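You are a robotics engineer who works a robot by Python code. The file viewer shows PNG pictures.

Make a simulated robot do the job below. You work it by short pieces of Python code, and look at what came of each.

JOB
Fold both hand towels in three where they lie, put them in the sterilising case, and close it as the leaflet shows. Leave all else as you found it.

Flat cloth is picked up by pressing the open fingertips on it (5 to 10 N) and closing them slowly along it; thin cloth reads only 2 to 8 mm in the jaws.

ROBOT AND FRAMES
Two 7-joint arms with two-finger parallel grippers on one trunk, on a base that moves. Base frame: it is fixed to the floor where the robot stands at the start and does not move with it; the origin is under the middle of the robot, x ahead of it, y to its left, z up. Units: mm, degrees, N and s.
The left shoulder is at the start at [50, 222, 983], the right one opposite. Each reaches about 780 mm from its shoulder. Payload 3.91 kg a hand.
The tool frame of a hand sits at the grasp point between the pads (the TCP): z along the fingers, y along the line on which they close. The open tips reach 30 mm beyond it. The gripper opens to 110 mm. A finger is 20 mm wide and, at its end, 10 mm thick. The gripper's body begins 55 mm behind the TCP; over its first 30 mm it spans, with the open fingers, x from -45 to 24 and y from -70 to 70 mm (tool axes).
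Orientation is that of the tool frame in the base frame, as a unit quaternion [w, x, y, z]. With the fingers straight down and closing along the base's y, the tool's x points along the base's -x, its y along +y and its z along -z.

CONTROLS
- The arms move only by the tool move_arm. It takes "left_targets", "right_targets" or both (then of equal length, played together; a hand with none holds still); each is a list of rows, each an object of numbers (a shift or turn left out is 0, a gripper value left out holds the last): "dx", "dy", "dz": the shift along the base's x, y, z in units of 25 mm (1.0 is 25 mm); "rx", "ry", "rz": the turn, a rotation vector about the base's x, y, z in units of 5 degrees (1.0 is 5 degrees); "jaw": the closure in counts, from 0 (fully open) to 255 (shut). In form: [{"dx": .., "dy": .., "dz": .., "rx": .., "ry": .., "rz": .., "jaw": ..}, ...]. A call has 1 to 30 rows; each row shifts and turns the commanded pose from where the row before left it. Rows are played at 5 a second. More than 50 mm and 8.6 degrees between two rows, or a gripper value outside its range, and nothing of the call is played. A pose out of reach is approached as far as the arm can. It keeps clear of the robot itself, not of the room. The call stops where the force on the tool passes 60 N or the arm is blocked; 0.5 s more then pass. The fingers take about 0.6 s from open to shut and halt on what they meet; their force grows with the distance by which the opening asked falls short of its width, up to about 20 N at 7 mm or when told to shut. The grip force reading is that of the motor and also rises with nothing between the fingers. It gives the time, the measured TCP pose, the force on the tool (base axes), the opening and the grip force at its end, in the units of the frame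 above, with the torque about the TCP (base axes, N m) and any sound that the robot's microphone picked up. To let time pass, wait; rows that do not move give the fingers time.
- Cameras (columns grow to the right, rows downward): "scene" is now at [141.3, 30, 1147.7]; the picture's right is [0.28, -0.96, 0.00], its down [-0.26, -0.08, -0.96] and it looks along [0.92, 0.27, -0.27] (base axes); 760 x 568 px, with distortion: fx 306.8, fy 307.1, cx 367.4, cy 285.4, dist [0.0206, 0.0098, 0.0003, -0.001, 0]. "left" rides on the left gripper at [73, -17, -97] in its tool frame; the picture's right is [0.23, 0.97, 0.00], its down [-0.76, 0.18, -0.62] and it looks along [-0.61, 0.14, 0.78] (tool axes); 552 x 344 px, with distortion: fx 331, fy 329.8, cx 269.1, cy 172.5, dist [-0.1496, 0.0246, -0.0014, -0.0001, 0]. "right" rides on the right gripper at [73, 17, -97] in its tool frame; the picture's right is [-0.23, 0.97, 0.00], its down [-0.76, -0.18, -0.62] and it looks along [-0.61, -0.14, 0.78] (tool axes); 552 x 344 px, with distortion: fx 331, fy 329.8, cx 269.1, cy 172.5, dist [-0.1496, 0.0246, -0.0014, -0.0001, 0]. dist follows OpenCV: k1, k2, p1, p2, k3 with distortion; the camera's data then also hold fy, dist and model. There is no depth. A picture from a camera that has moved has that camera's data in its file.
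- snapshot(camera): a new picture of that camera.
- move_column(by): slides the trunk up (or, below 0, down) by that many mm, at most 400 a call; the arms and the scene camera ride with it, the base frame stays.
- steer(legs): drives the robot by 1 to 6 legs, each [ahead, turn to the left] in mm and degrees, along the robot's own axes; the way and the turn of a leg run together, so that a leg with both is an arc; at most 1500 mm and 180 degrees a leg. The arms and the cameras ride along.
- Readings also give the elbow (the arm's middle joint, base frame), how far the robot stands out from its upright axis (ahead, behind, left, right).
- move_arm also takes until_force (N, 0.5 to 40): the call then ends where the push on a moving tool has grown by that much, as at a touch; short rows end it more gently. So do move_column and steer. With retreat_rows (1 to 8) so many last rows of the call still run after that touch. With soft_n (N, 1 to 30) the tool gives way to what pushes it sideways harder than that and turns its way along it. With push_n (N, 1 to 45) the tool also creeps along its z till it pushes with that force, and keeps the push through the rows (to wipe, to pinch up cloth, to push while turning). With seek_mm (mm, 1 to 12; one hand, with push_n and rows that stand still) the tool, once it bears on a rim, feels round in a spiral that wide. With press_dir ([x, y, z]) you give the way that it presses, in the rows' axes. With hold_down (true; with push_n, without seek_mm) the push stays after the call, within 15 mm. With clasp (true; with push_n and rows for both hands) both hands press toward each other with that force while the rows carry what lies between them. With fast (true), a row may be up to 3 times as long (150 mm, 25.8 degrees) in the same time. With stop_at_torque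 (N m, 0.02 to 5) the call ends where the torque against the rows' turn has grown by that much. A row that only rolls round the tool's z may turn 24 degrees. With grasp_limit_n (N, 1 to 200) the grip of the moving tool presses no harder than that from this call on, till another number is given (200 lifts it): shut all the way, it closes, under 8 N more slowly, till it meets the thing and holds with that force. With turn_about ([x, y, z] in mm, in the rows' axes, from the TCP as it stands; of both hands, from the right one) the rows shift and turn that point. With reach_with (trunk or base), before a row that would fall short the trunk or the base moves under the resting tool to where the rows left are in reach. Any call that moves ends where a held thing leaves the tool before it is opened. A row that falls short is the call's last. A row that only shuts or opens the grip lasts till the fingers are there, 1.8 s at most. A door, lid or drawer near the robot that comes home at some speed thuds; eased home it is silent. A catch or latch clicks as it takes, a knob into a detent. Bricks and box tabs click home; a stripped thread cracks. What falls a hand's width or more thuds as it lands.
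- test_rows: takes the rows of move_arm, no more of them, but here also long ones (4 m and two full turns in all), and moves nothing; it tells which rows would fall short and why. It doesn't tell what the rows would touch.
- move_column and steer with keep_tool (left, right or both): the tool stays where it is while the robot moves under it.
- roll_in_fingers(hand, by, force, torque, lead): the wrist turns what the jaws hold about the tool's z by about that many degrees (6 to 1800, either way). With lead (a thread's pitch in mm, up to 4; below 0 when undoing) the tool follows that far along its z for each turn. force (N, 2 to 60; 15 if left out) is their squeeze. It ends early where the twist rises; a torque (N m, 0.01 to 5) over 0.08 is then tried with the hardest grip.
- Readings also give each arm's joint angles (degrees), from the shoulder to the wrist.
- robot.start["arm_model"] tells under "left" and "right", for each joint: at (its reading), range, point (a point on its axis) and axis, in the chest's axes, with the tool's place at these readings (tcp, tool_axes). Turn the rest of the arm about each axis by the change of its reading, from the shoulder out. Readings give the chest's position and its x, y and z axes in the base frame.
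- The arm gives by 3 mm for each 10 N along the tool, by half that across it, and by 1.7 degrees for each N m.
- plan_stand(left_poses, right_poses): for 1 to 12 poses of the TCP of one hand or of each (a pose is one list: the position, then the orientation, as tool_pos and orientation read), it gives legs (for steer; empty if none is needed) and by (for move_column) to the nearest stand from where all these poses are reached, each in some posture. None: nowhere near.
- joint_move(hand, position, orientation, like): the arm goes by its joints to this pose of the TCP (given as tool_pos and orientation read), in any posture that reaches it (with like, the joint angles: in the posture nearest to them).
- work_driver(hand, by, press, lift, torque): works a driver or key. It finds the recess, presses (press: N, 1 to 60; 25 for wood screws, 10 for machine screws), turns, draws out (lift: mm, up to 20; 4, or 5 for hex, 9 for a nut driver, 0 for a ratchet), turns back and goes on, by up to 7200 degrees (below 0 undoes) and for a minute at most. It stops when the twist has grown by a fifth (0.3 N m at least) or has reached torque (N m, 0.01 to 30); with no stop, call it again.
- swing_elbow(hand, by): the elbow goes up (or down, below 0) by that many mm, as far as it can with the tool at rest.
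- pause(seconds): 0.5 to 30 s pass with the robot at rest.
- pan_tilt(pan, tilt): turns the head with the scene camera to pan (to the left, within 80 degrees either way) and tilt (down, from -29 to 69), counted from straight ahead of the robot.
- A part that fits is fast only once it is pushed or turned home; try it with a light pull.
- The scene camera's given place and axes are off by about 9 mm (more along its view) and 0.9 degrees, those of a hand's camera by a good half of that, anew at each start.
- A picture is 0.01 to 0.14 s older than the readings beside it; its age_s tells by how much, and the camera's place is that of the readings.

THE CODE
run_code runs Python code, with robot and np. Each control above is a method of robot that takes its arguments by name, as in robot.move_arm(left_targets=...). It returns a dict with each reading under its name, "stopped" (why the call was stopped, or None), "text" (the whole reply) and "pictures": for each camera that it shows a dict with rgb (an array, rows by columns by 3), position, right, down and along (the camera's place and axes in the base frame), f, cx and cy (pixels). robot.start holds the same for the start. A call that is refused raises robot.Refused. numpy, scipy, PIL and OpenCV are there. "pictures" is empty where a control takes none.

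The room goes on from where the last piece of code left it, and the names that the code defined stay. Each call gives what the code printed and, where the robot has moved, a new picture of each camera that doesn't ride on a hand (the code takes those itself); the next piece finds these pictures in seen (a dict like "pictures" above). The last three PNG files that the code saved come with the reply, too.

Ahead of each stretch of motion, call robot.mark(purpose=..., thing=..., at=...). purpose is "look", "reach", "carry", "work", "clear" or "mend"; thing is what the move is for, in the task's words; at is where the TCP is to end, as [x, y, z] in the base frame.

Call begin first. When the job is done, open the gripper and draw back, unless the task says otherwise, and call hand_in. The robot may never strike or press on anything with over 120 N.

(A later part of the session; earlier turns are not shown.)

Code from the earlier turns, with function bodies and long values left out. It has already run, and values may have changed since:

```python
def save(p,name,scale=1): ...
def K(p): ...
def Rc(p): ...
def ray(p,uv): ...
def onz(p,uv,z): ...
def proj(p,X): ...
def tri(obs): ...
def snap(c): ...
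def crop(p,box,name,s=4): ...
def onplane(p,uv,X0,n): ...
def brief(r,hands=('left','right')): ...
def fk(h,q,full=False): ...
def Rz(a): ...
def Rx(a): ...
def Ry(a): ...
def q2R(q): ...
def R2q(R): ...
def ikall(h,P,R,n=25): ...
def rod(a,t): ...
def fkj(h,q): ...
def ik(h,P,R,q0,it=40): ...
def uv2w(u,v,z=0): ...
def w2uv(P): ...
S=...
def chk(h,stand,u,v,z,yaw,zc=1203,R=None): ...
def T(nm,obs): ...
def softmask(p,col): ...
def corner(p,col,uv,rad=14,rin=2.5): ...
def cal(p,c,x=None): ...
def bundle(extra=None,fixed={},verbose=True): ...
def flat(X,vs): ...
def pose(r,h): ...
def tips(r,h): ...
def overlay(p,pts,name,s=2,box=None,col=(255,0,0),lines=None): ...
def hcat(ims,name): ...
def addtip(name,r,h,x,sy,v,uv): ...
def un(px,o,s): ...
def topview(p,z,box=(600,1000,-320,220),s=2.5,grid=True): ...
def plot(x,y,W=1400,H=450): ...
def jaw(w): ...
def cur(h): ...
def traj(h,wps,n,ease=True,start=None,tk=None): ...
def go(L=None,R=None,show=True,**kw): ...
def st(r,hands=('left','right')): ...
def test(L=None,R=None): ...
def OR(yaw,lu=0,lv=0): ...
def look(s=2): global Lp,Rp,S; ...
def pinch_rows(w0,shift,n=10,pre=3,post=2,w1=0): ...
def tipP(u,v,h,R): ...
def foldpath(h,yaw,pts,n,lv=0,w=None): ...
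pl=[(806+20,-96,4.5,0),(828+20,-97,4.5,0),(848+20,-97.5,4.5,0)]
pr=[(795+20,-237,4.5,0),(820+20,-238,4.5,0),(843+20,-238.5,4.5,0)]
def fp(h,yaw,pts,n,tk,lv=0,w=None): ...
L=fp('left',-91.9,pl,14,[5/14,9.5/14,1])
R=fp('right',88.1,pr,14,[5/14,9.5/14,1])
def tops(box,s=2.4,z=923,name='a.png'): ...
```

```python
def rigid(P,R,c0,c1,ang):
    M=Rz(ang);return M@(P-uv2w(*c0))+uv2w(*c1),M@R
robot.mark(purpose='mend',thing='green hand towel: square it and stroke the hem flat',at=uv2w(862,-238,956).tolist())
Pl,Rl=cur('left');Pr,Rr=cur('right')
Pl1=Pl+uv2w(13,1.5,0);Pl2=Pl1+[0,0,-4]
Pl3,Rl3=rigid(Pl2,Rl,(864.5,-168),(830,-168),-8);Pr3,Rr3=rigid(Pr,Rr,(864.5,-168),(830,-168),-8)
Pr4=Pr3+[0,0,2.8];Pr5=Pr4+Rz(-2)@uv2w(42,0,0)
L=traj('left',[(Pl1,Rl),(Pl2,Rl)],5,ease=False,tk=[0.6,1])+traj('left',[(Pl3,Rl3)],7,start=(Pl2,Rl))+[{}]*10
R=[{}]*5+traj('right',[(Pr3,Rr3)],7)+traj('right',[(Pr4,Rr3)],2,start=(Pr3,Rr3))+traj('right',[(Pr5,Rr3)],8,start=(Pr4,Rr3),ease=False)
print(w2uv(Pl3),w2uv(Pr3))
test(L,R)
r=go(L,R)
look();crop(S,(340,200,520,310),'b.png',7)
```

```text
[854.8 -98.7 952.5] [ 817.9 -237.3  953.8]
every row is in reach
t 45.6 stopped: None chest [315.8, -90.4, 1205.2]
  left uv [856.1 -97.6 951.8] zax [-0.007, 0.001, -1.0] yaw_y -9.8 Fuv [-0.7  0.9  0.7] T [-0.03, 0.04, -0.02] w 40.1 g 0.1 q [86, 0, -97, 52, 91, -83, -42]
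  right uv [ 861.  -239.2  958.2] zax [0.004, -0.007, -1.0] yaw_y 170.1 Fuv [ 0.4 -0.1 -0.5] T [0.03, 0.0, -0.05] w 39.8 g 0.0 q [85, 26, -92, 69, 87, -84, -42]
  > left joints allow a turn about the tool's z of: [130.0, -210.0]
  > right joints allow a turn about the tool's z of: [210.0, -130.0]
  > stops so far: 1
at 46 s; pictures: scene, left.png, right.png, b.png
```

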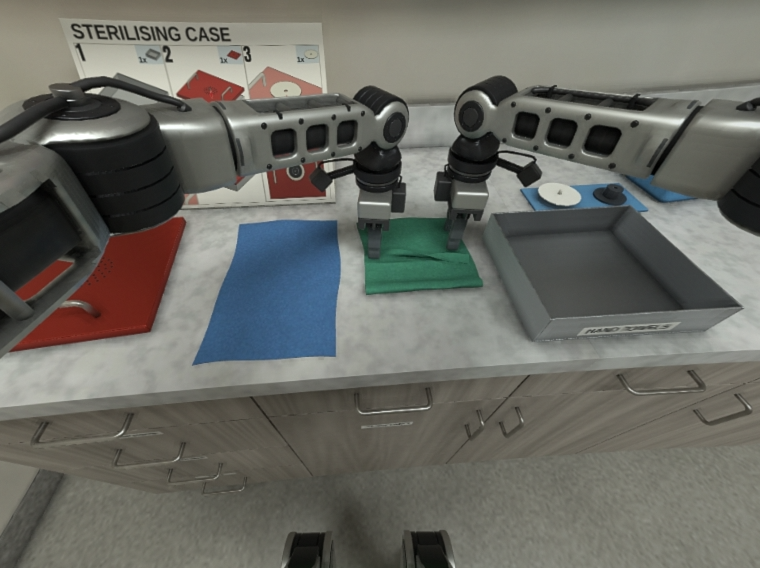

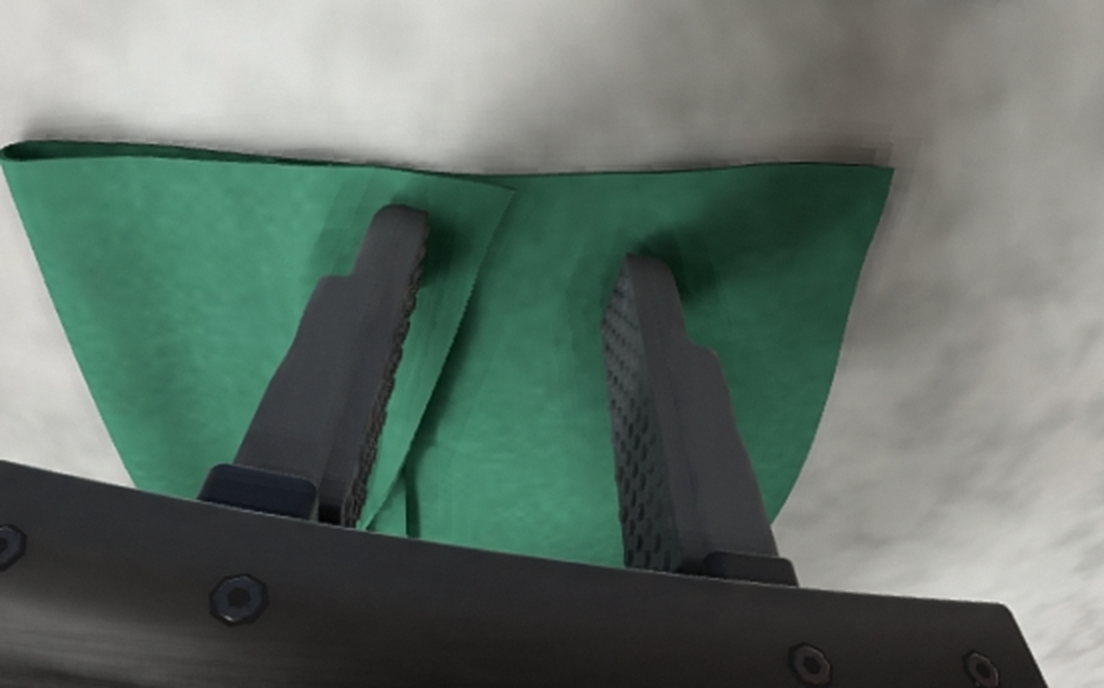

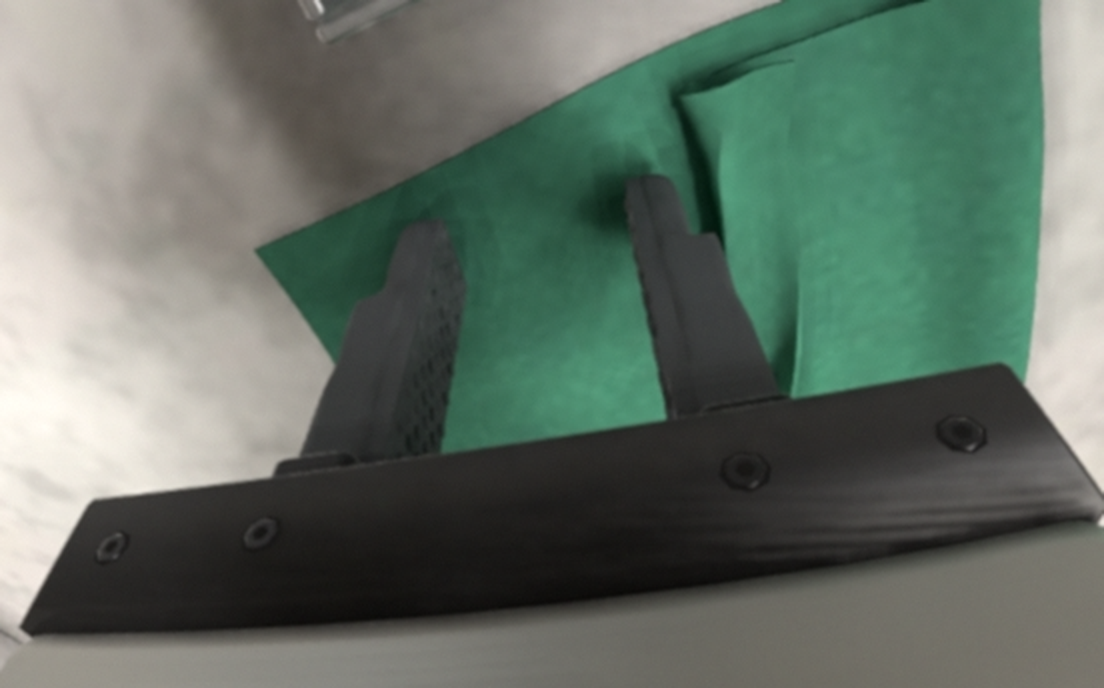

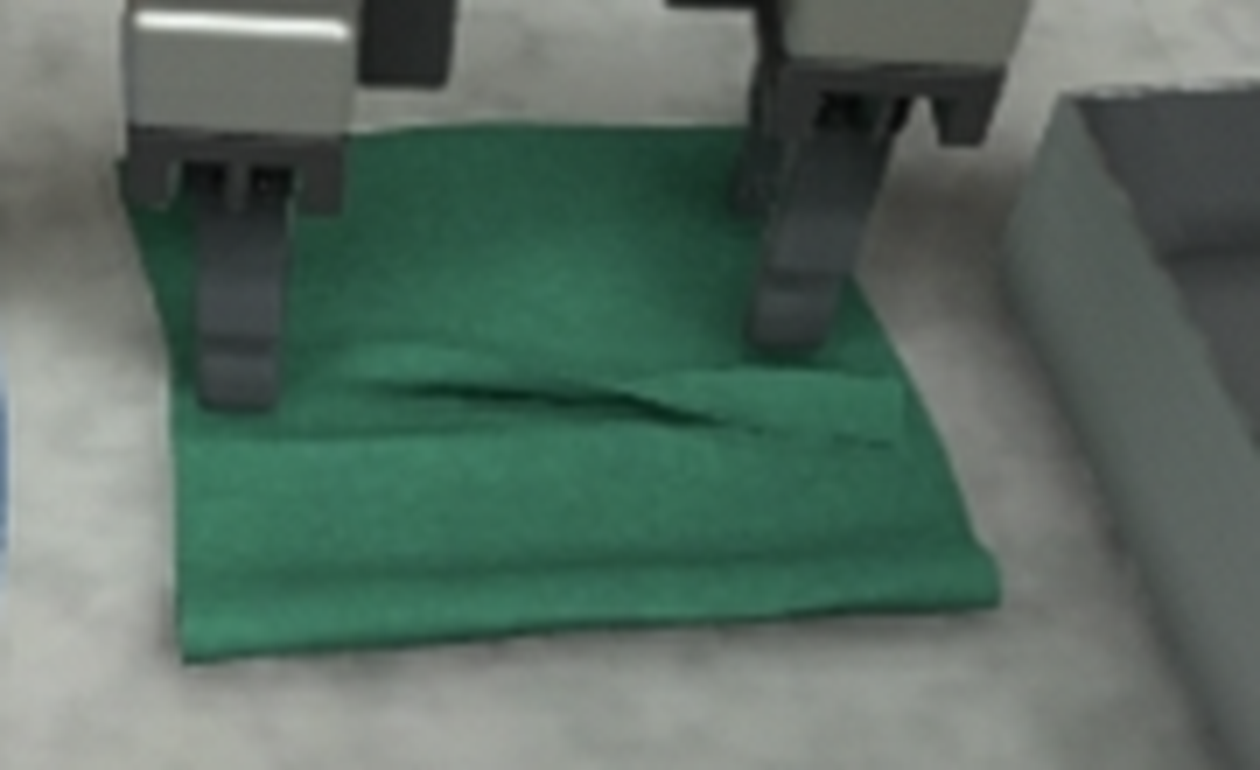

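```python
tops((710,960,-290,-40),2.3,z=927,name='t.png')
print(w2uv(onz(Lp,[(1,76),(446,84),(258,95)],923)))
print(w2uv(onz(Rp,[(128,124),(396,30),(341,48),(398,150)],923)))
print(w2uv(onz(S,[(366,294),(482.5,286)],923)))
crop(Rp,(300,0,480,210),'right.png',5)
```

```text
[[748.2 -74.5 923. ]
 [927.7 -68.8 923. ]
 [855.4 -79.7 923. ]]
[[ 927.  -262.2  923. ]
 [ 796.8 -257.   923. ]
 [ 820.3 -257.7  923. ]
 [ 807.  -196.1  923. ]]
[[ 747.3  -73.7  923. ]
 [ 747.1 -263.8  923. ]]
at 46 s; pictures: t.png, right.png
```

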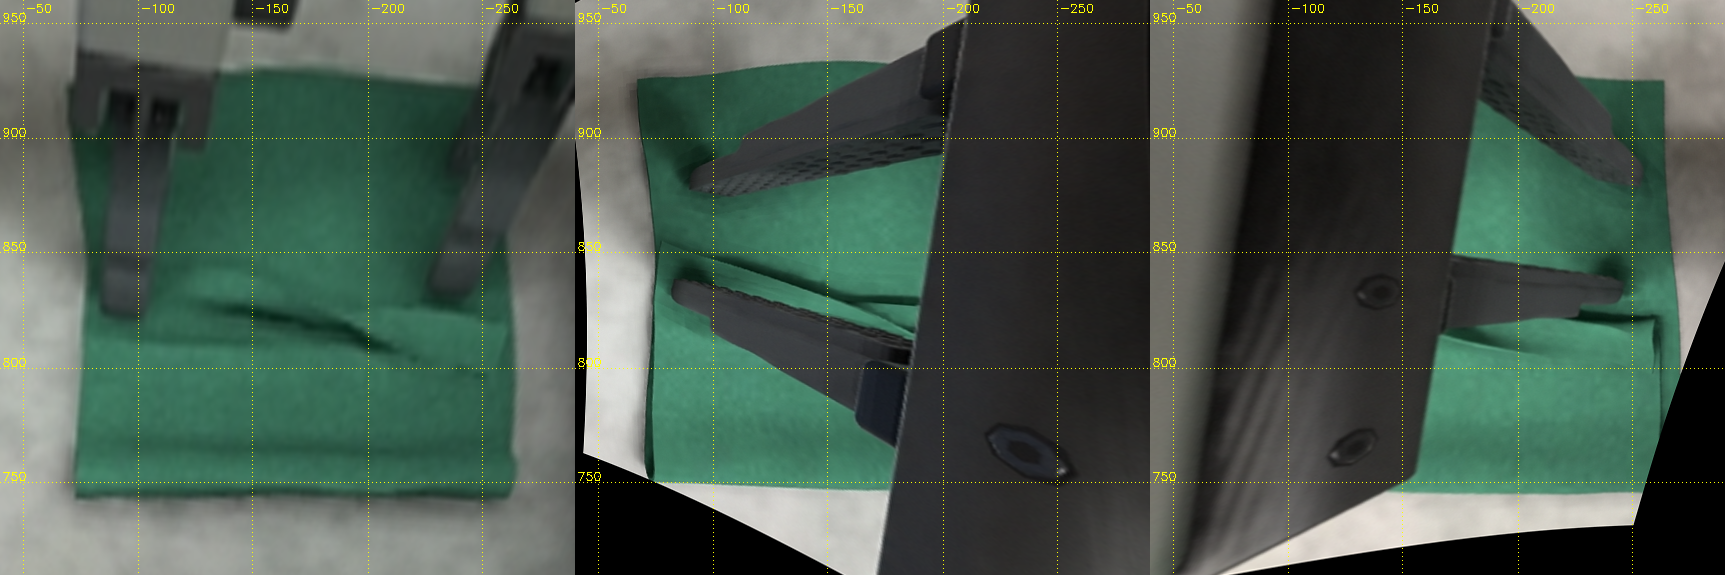

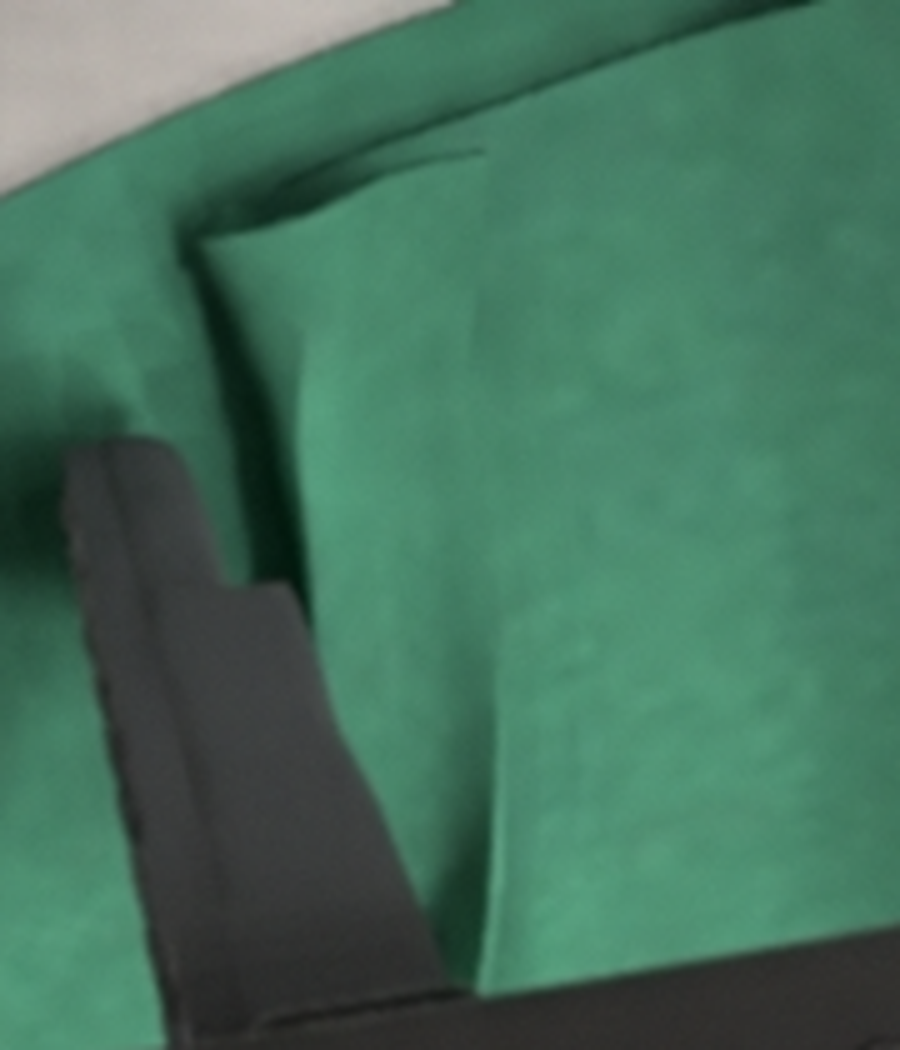

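```python
RL=OR(-90);RR=OR(90)
robot.mark(purpose='mend',thing='green hand towel: even out the first fold',at=uv2w(817,-98,951).tolist())
Pl,Rl=cur('left');Pr,Rr=cur('right')
L=traj('left',[(Pl+[0,0,11],Rl,40),(uv2w(834,-98,966),RL,68),(uv2w(830,-98,953),RL,68)],9,tk=[.25,.7,1])
R=traj('right',[(Pr+uv2w(-3,0,12),Rr,40),(uv2w(826,-238,970),RR,68),(uv2w(823,-238,953),RR,68)],9,tk=[.25,.7,1])
r=go(L,R)
look()
```

```text
t 47.9 stopped: None chest [315.2, -88.8, 1202.3]
  left uv [ 829.  -100.5  953.2] zax [0.004, 0.002, -1.0] yaw_y 0.0 Fuv [-0.1 -0.7  0.3] T [0.0, 0.01, -0.04] w 68.3 g 0.0 q [86, 3, -96, 64, 89, -82, -25]
  right uv [ 823.7 -236.2  952.8] zax [-0.009, 0.002, -1.0] yaw_y -179.8 Fuv [-0.7 -0.3  0.2] T [-0.02, 0.05, -0.01] w 68.1 g 0.0 q [85, 32, -94, 81, 87, -83, -45]
  > left joints allow a turn about the tool's z of: [140.0, -190.0]
  > right joints allow a turn about the tool's z of: [220.0, -120.0]
  > stops so far: 1
at 48 s; pictures: scene, left.png, right.png
```

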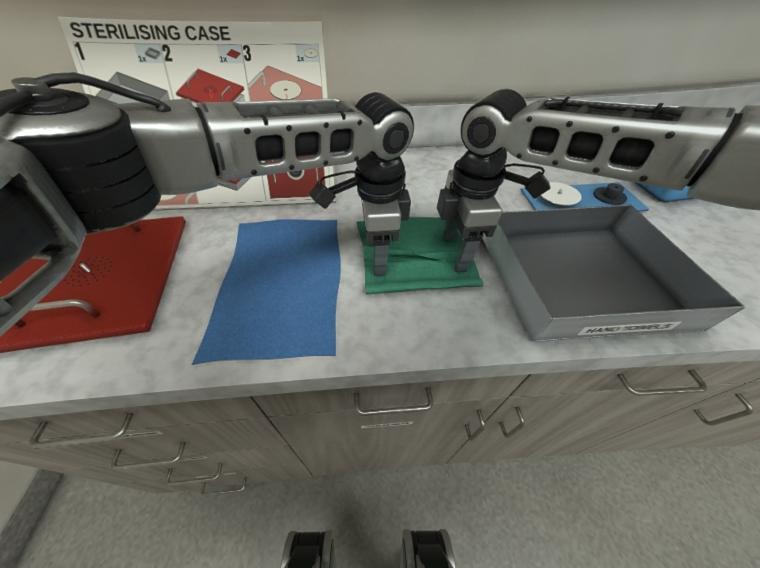

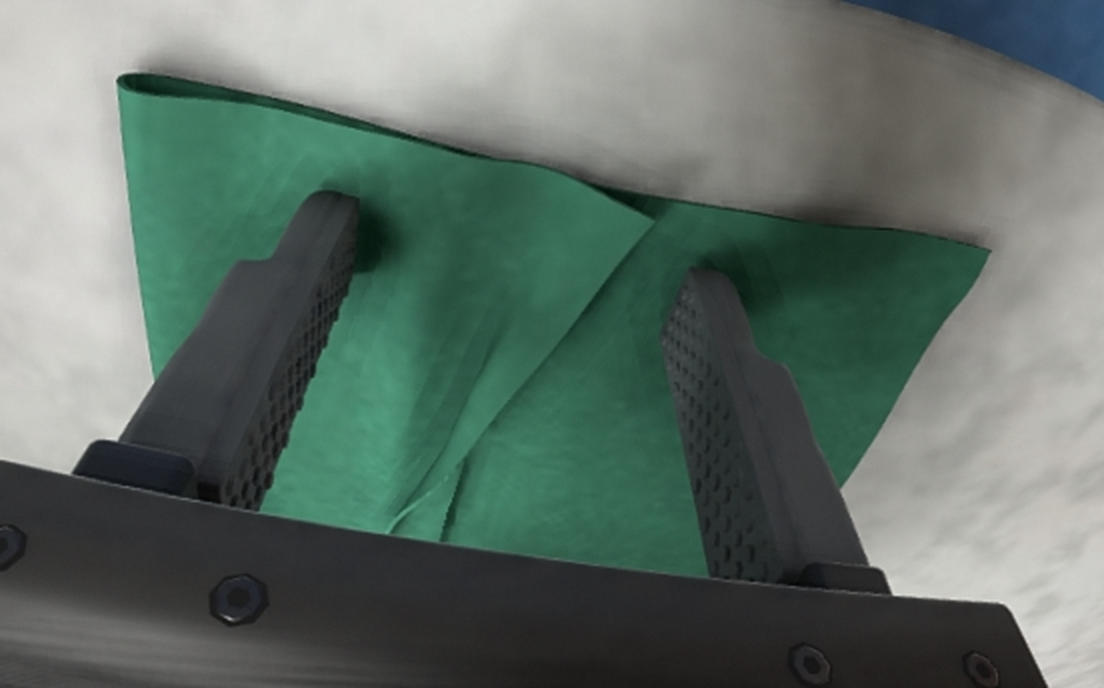

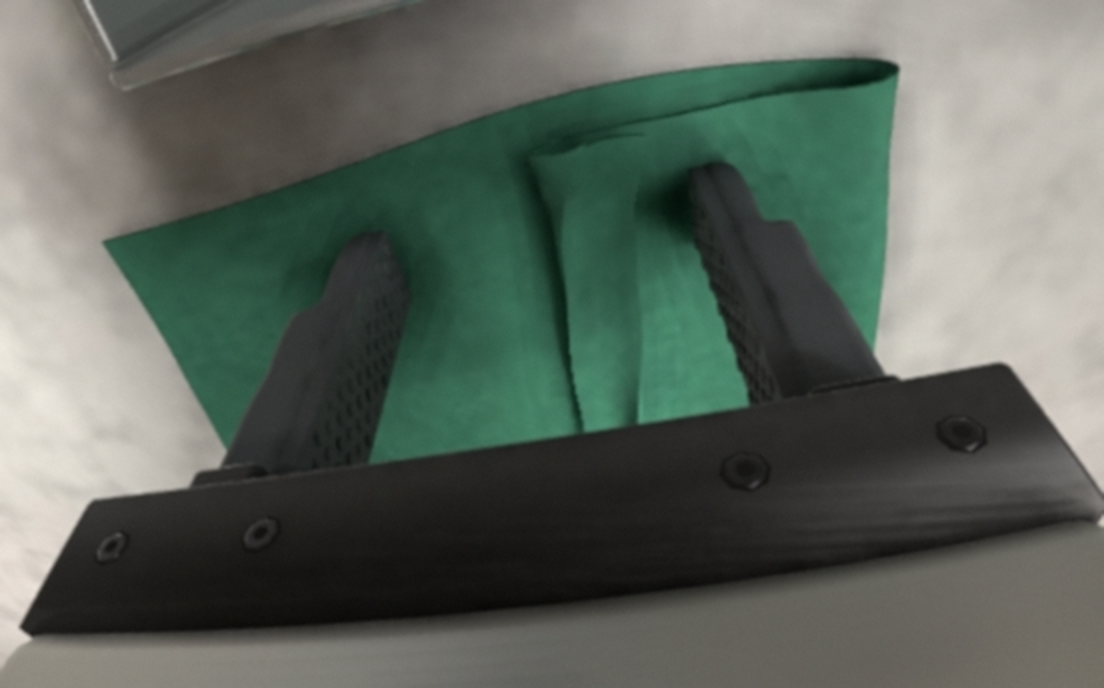

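```python
def spread_rows(w0,w1,shift,n=6,pre=3,lag=1):
    d=np.array(shift)/25/n;rows=[dict(jaw=jaw(w0)) for i in range(pre)]
    for i in range(n+lag):
        row=dict(jaw=jaw(w0+(w1-w0)*min(1,(i+1)/n)))
        if i>=lag: row.update(dx=float(d[0]),dy=float(d[1]),dz=float(d[2]))
        rows.append(row)
    return rows
rows=spread_rows(68,92,uv2w(-12,0,0),pre=4)
r=go(rows,rows,push_n=4)
look()
```

```text
t 51.0 stopped: None chest [314.8, -88.6, 1202.3]
  left uv [817.8 -99.3 951.6] zax [-0.001, -0.004, -1.0] yaw_y -0.1 Fuv [0.8 0.6 4.6] T [0.05, 0.16, -0.02] w 91.5 g 0.1 q [86, 4, -96, 67, 89, -82, -23]
  right uv [ 812.  -237.7  951.4] zax [-0.006, -0.0, -1.0] yaw_y -179.8 Fuv [0.7 0.3 5.5] T [0.02, 0.18, 0.03] w 91.1 g 0.1 q [85, 34, -94, 85, 86, -83, -43]
  > left joints allow a turn about the tool's z of: [150.0, -190.0]
  > right joints allow a turn about the tool's z of: [210.0, -120.0]
  > stops so far: 1
at 51 s; pictures: scene, left.png, right.png
```

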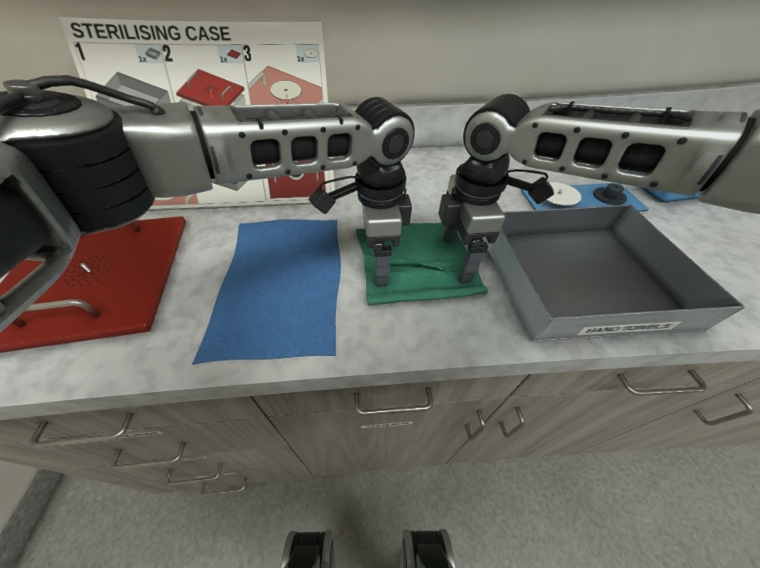

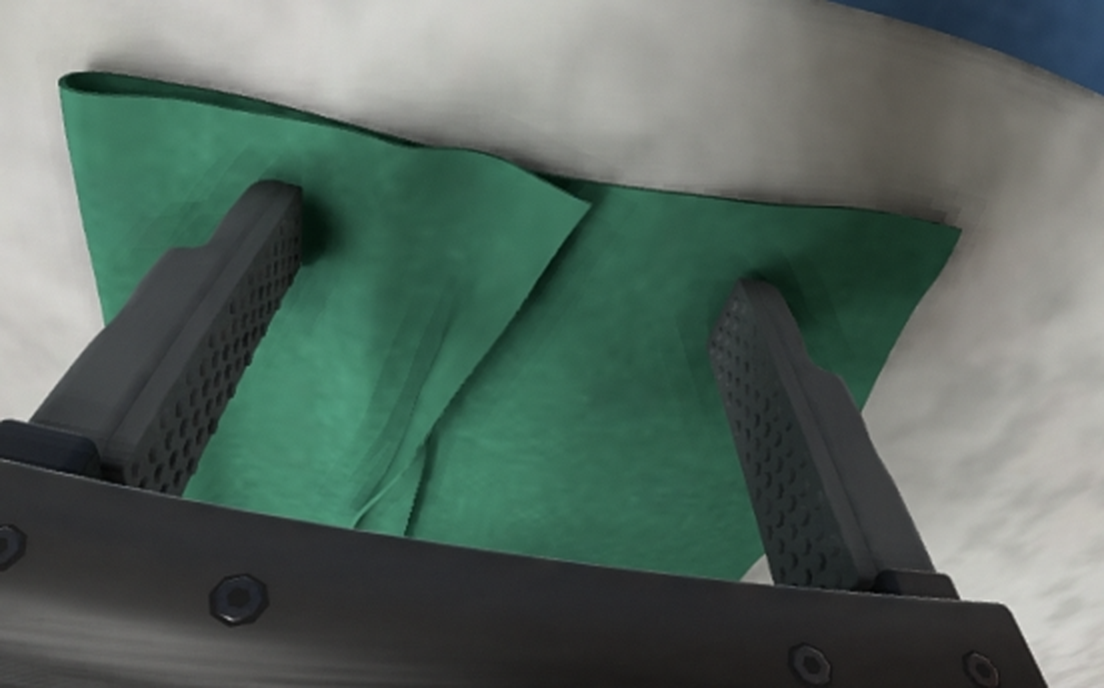

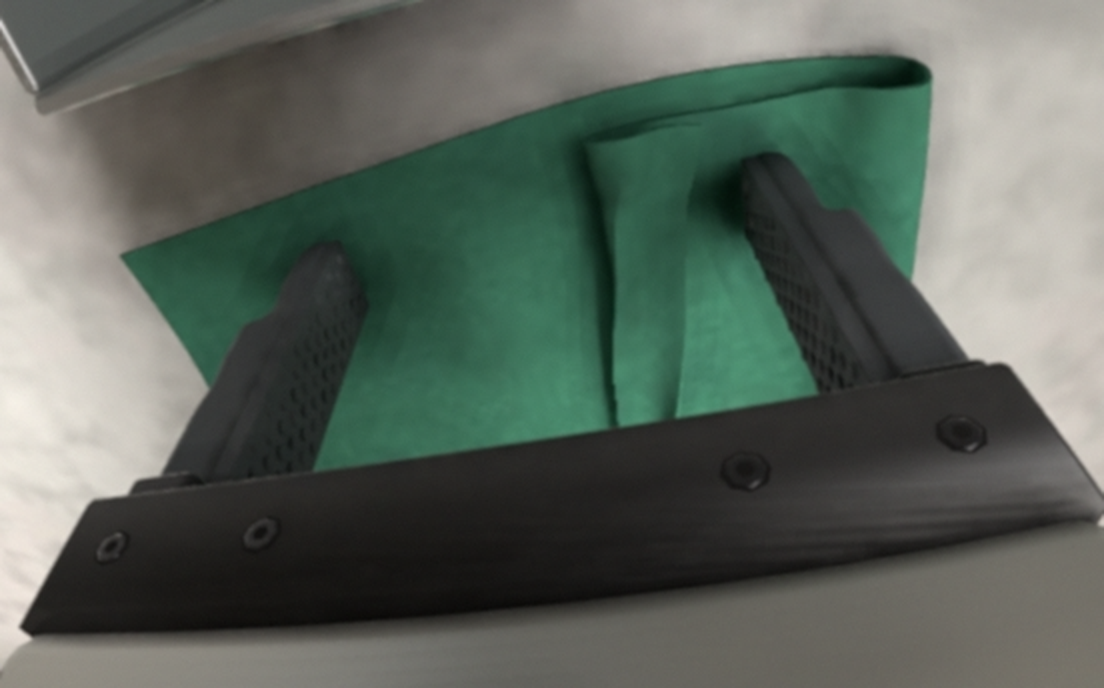

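```python
def meas():
    pass
print(w2uv(onz(Lp,[(29,40),(480,115),(295,102)],923)))
print(w2uv(onz(Rp,[(466,38),(61,128),(349,63),(293,71)],923)))
rv=uv2w(0,1,0)*1.2/5/2
rows=[dict(rx=float(rv[0]),ry=float(rv[1]))]*2+[{}]*3
r=go(rows,rows,push_n=6)
```

```text
[[724.1 -75.2 923. ]
 [905.2 -66.  923. ]
 [828.1 -80.  923. ]]
[[ 723.6 -256.7  923. ]
 [ 912.7 -254.5  923. ]
 [ 773.2 -254.5  923. ]
 [ 796.5 -255.7  923. ]]
t 52.1 stopped: None chest [315.9, -89.5, 1202.9]
  left uv [817.6 -99.2 951.4] zax [-0.01, -0.002, -1.0] yaw_y 0.0 Fuv [0.4 0.2 5.2] T [0.0, -0.16, 0.0] w 92.0 g 0.1 q [86, 4, -96, 67, 89, -83, -23]
  right uv [ 812.2 -237.5  951.6] zax [-0.012, 0.002, -1.0] yaw_y -179.8 Fuv [ 0.3 -0.6  6.5] T [-0.06, -0.28, 0.0] w 91.2 g 0.1 q [85, 33, -93, 84, 87, -84, -44]
  > left_mean force: [0.23, 0.09, 5.59]
  > right_mean force: [0.36, -0.42, 5.86]
  > left joints allow a turn about the tool's z of: [140.0, -190.0]
  > right joints allow a turn about the tool's z of: [210.0, -120.0]
  > stops so far: 1
at 52 s; pictures: scene
```

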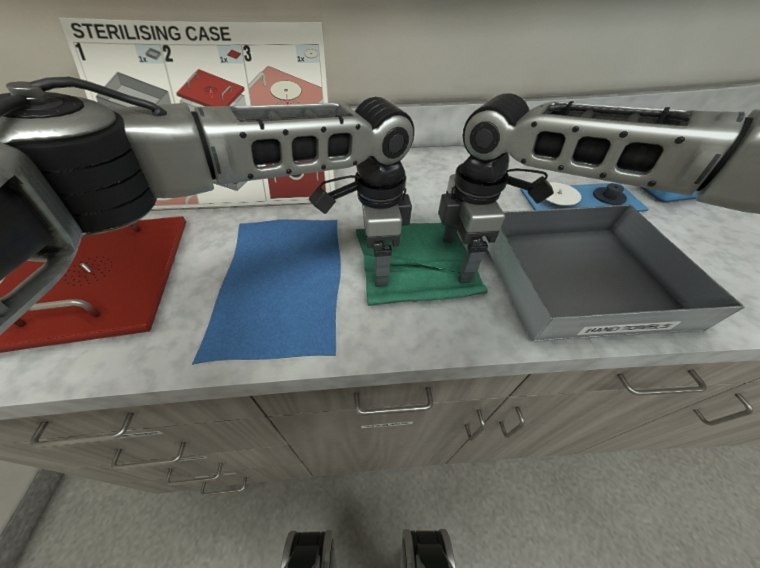

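```python
rows=spread_rows(92,110,uv2w(-9,0,0),n=5,pre=0)+[{}]
r=go(rows,rows,push_n=6)
look()
```

```text
t 53.9 stopped: None chest [316.1, -89.5, 1202.9]
  left uv [808.6 -98.8 951.3] zax [-0.008, -0.003, -1.0] yaw_y 0.0 Fuv [2.  0.3 4.7] T [-0.01, -0.2, -0.02] w 110.0 g 0.0 q [86, 5, -96, 70, 89, -83, -21]
  right uv [ 805.1 -236.3  950.9] zax [-0.007, 0.004, -1.0] yaw_y -179.7 Fuv [0.6 0.3 6.7] T [-0.04, -0.26, 0.02] w 110.0 g 0.1 q [84, 35, -93, 87, 86, -83, -42]
  > left joints allow a turn about the tool's z of: [150.0, -190.0]
  > right joints allow a turn about the tool's z of: [210.0, -130.0]
  > stops so far: 1
at 54 s; pictures: scene, left.png, right.png
```

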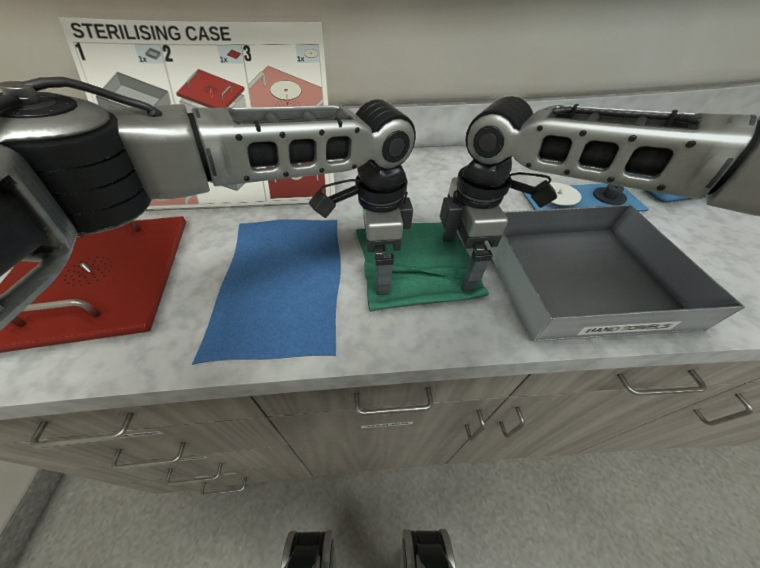

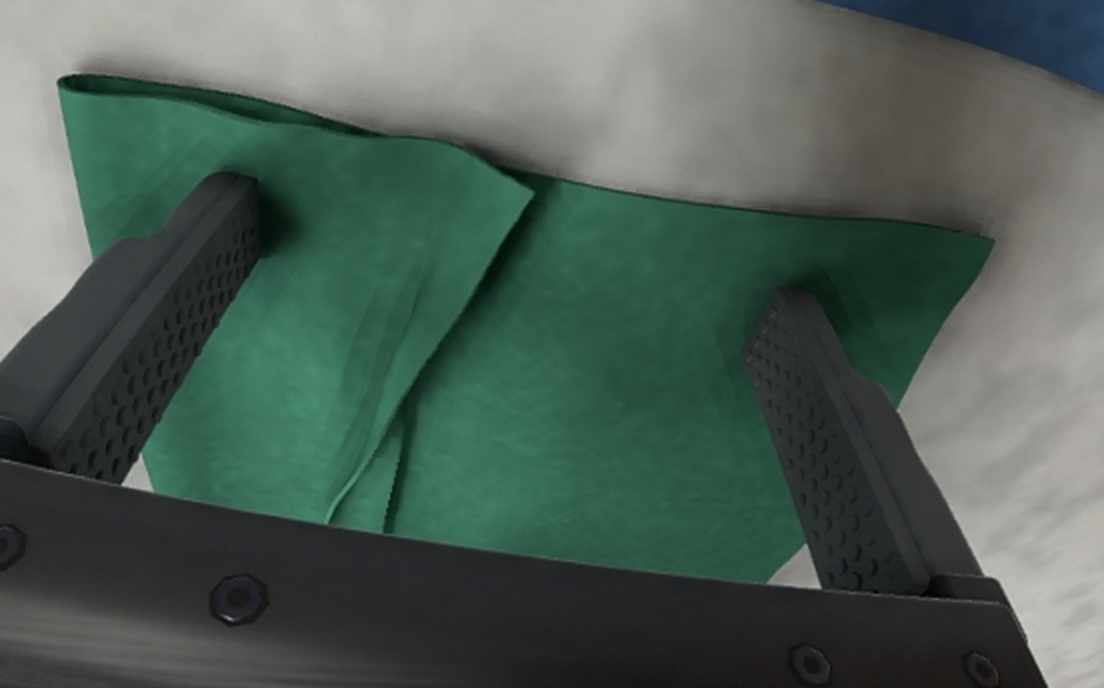

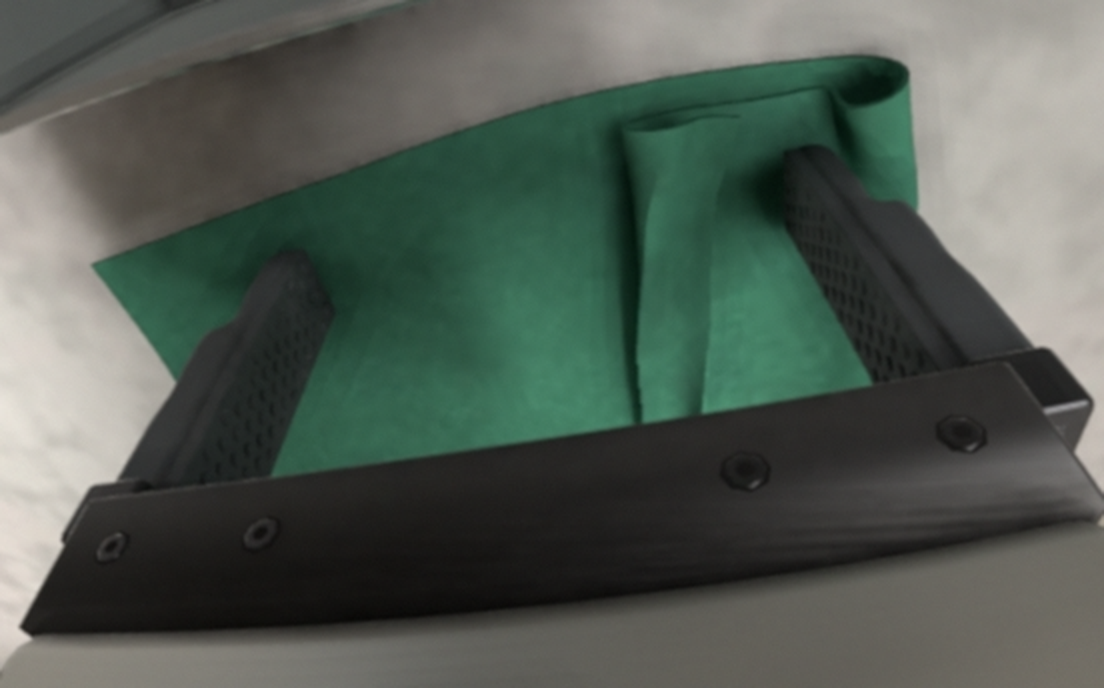

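```python
print(w2uv(onz(Lp,[(29,42),(497,120),(267,96)],923)))
print(w2uv(onz(Rp,[(455,38),(46,133),(369,58),(311,63)],923)))
tops((690,940,-290,-40),2.3,z=926,name='t.png')
crop(S,(350,215,500,320),'b.png',8)
```

```text
[[715.4 -76.1 923. ]
 [905.4 -65.  923. ]
 [808.8 -79.5 923. ]]
[[ 721.3 -256.9  923. ]
 [ 915.8 -253.5  923. ]
 [ 757.7 -254.6  923. ]
 [ 781.6 -257.1  923. ]]
at 54 s; pictures: t.png, b.png
```

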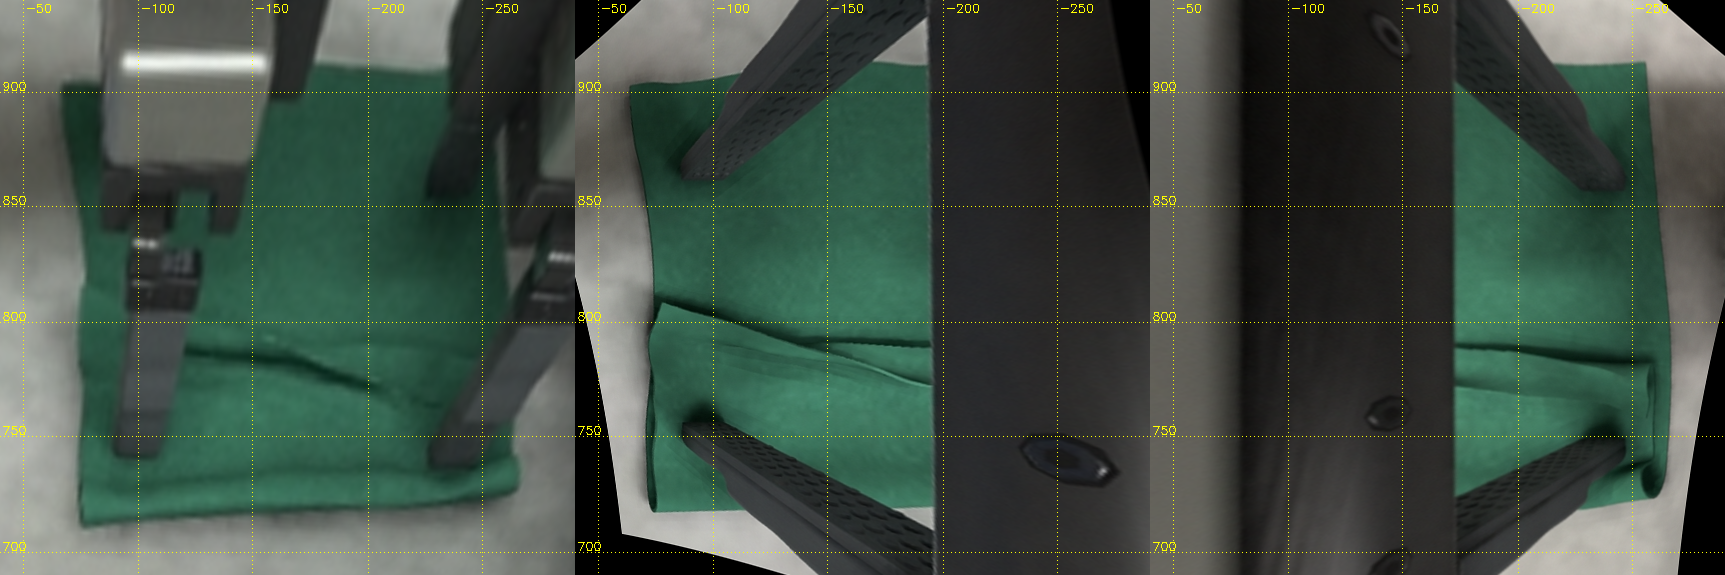

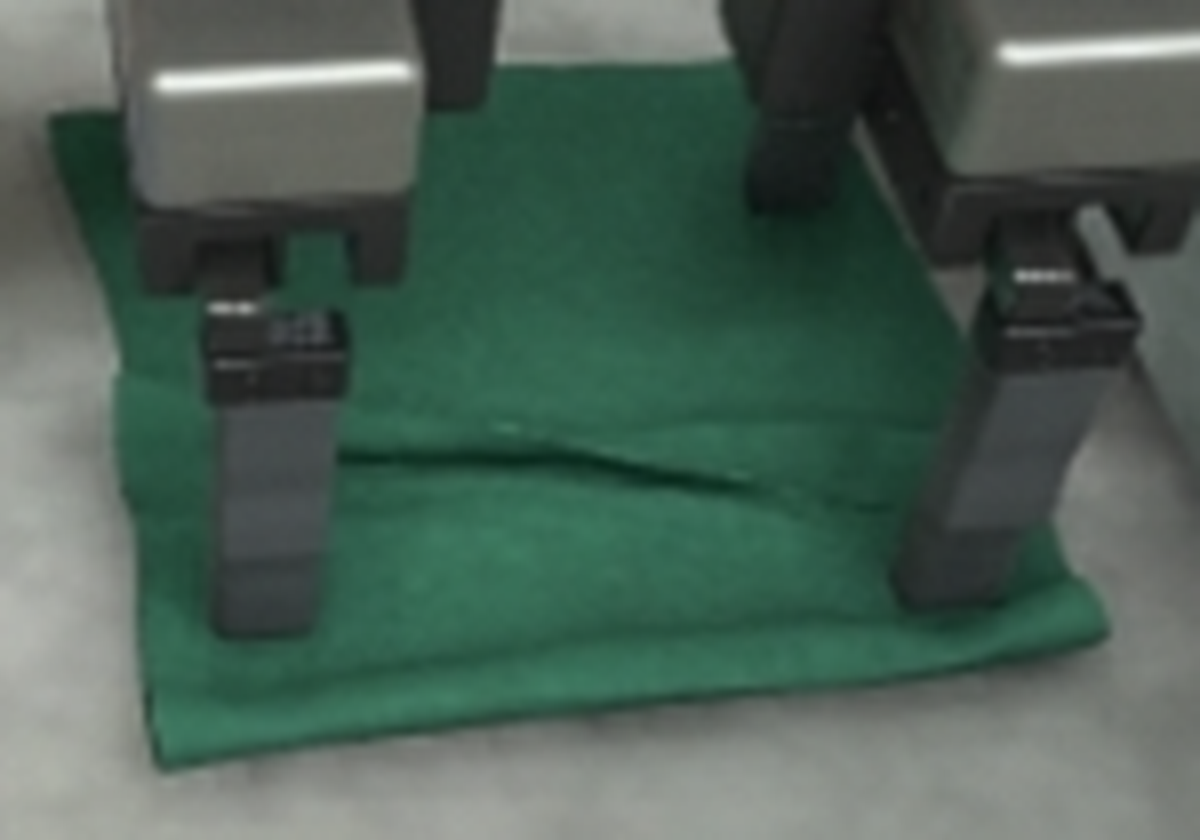

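```python
RL=OR(-87.5);RR=OR(90)
robot.mark(purpose='mend',thing='green hand towel: turn the hem flat',at=uv2w(777,-178,957).tolist())
Pl,Rl=cur('left');Pr,Rr=cur('right')
L=traj('left',[(Pl+uv2w(2,0,15),Rl,110),(uv2w(880,-84,975),RL,40),(uv2w(893,-83,966),RL,26)],11,tk=[.2,.7,1])
R=traj('right',[(Pr+uv2w(0,0,22),Rr,110),(uv2w(779,-190,984),RR,26),(uv2w(777,-178,972),RR,26),(uv2w(777,-178,957.5),RR,26)],11,tk=[.22,.65,.8,1])
test(L,R)
r=go(L,R)
look();crop(S,(350,215,500,320),'b.png',8)
```

```text
every row is in reach
t 56.8 stopped: None chest [315.8, -90.4, 1201.5]
  left uv [891.9 -84.5 960.7] zax [-0.012, 0.005, -1.0] yaw_y 2.5 Fuv [ 0.5 -0.1 -0.1] T [0.01, -0.01, -0.02] w 25.5 g 0.0 q [86, -4, -93, 38, 90, -86, -41]
  right uv [ 773.8 -178.   954.6] zax [-0.02, 0.004, -1.0] yaw_y 179.7 Fuv [ 0.1 -0.3  0. ] T [0.0, -0.03, 0.0] w 25.5 g 0.0 q [84, 29, -92, 93, 85, -85, -30]
  > left joints allow a turn about the tool's z of: [130.0, -210.0]
  > right joints allow a turn about the tool's z of: [200.0, -140.0]
  > stops so far: 1
at 57 s; pictures: scene, left.png, right.png, b.png
```

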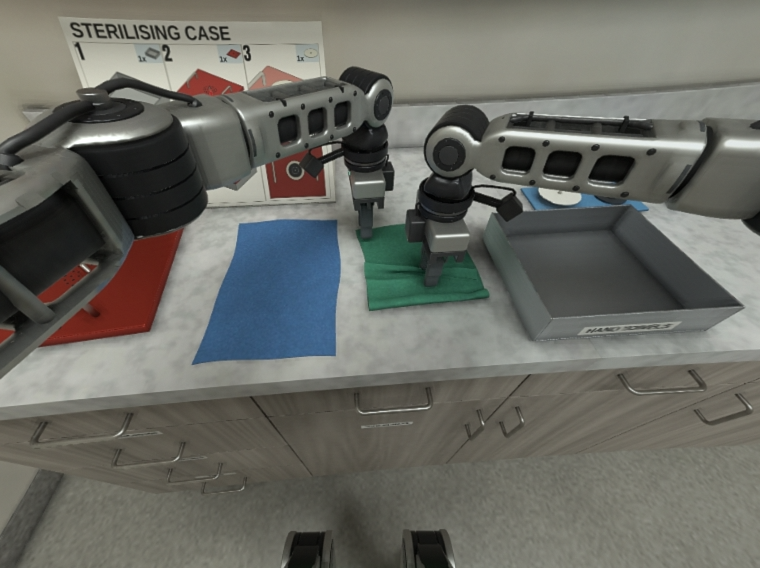

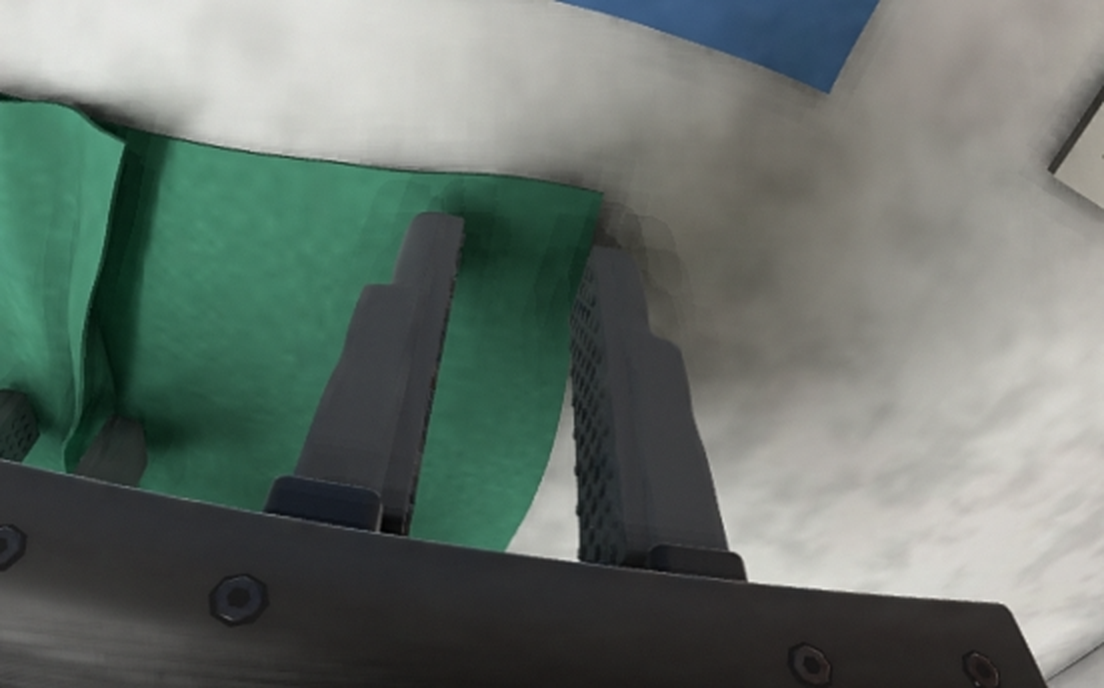

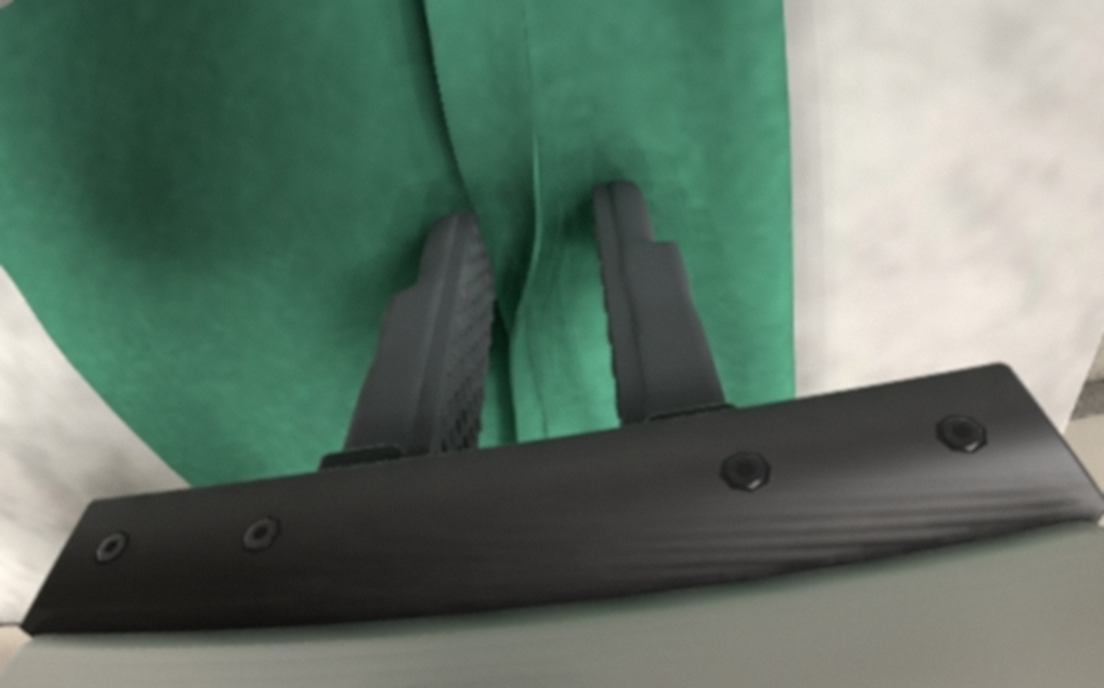

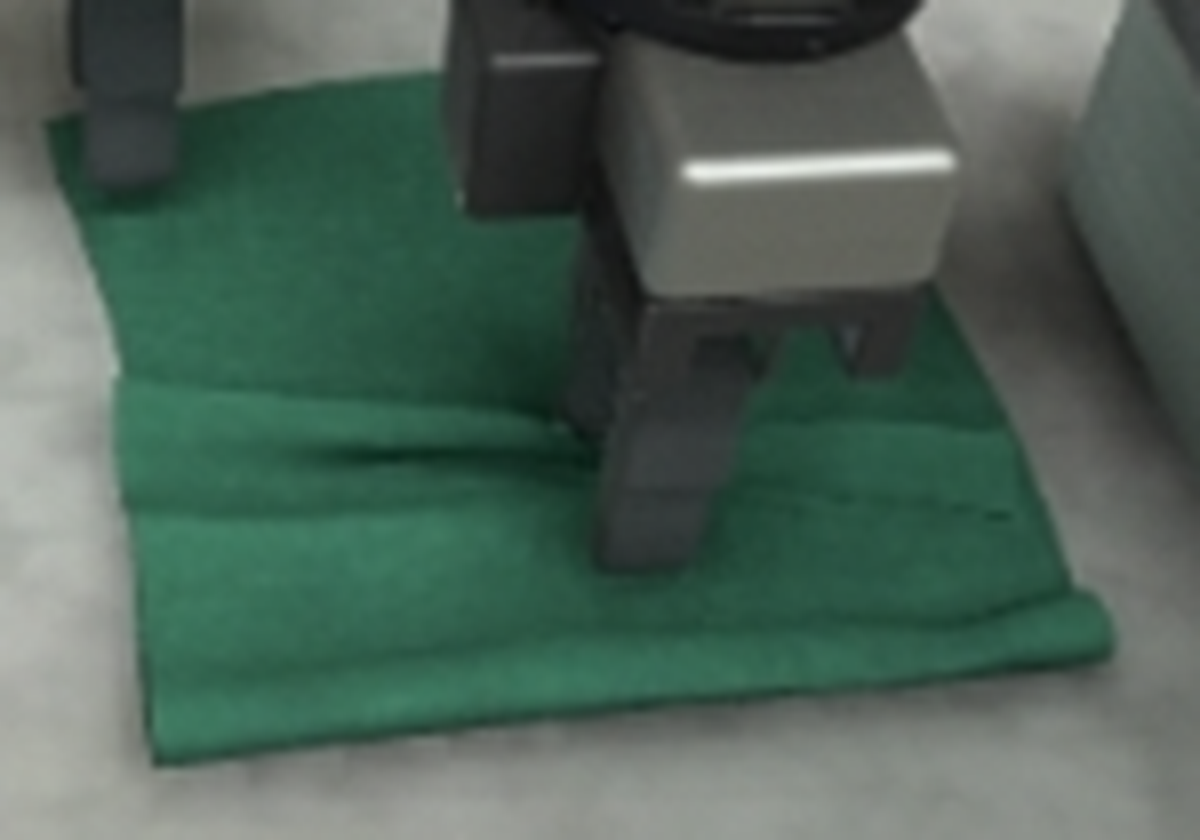

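```python
R=traj('right',[(uv2w(786,-178,957.2),RR,48),(uv2w(816,-186,957.2),RR,48),(uv2w(824,-215,957.2),RR,48),(uv2w(826,-252,957.2),RR,48)],16,tk=[.17,.45,.72,1],ease=False)
test(None,R)
r=go(None,R)
look();crop(S,(350,215,500,320),'b.png',8)
```

```text
every row is in reach
t 60.4 stopped: None chest [316.3, -90.6, 1200.4]
  right uv [ 825.8 -252.8  956.7] zax [0.001, 0.002, -1.0] yaw_y 179.9 Fuv [0.2 0.1 0.3] T [-0.02, -0.02, 0.0] w 47.5 g 0.1 q [85, 34, -92, 81, 86, -84, -47]
  > right joints allow a turn about the tool's z of: [220.0, -120.0]
  > stops so far: 1
at 60 s; pictures: scene, left.png, right.png, b.png
```

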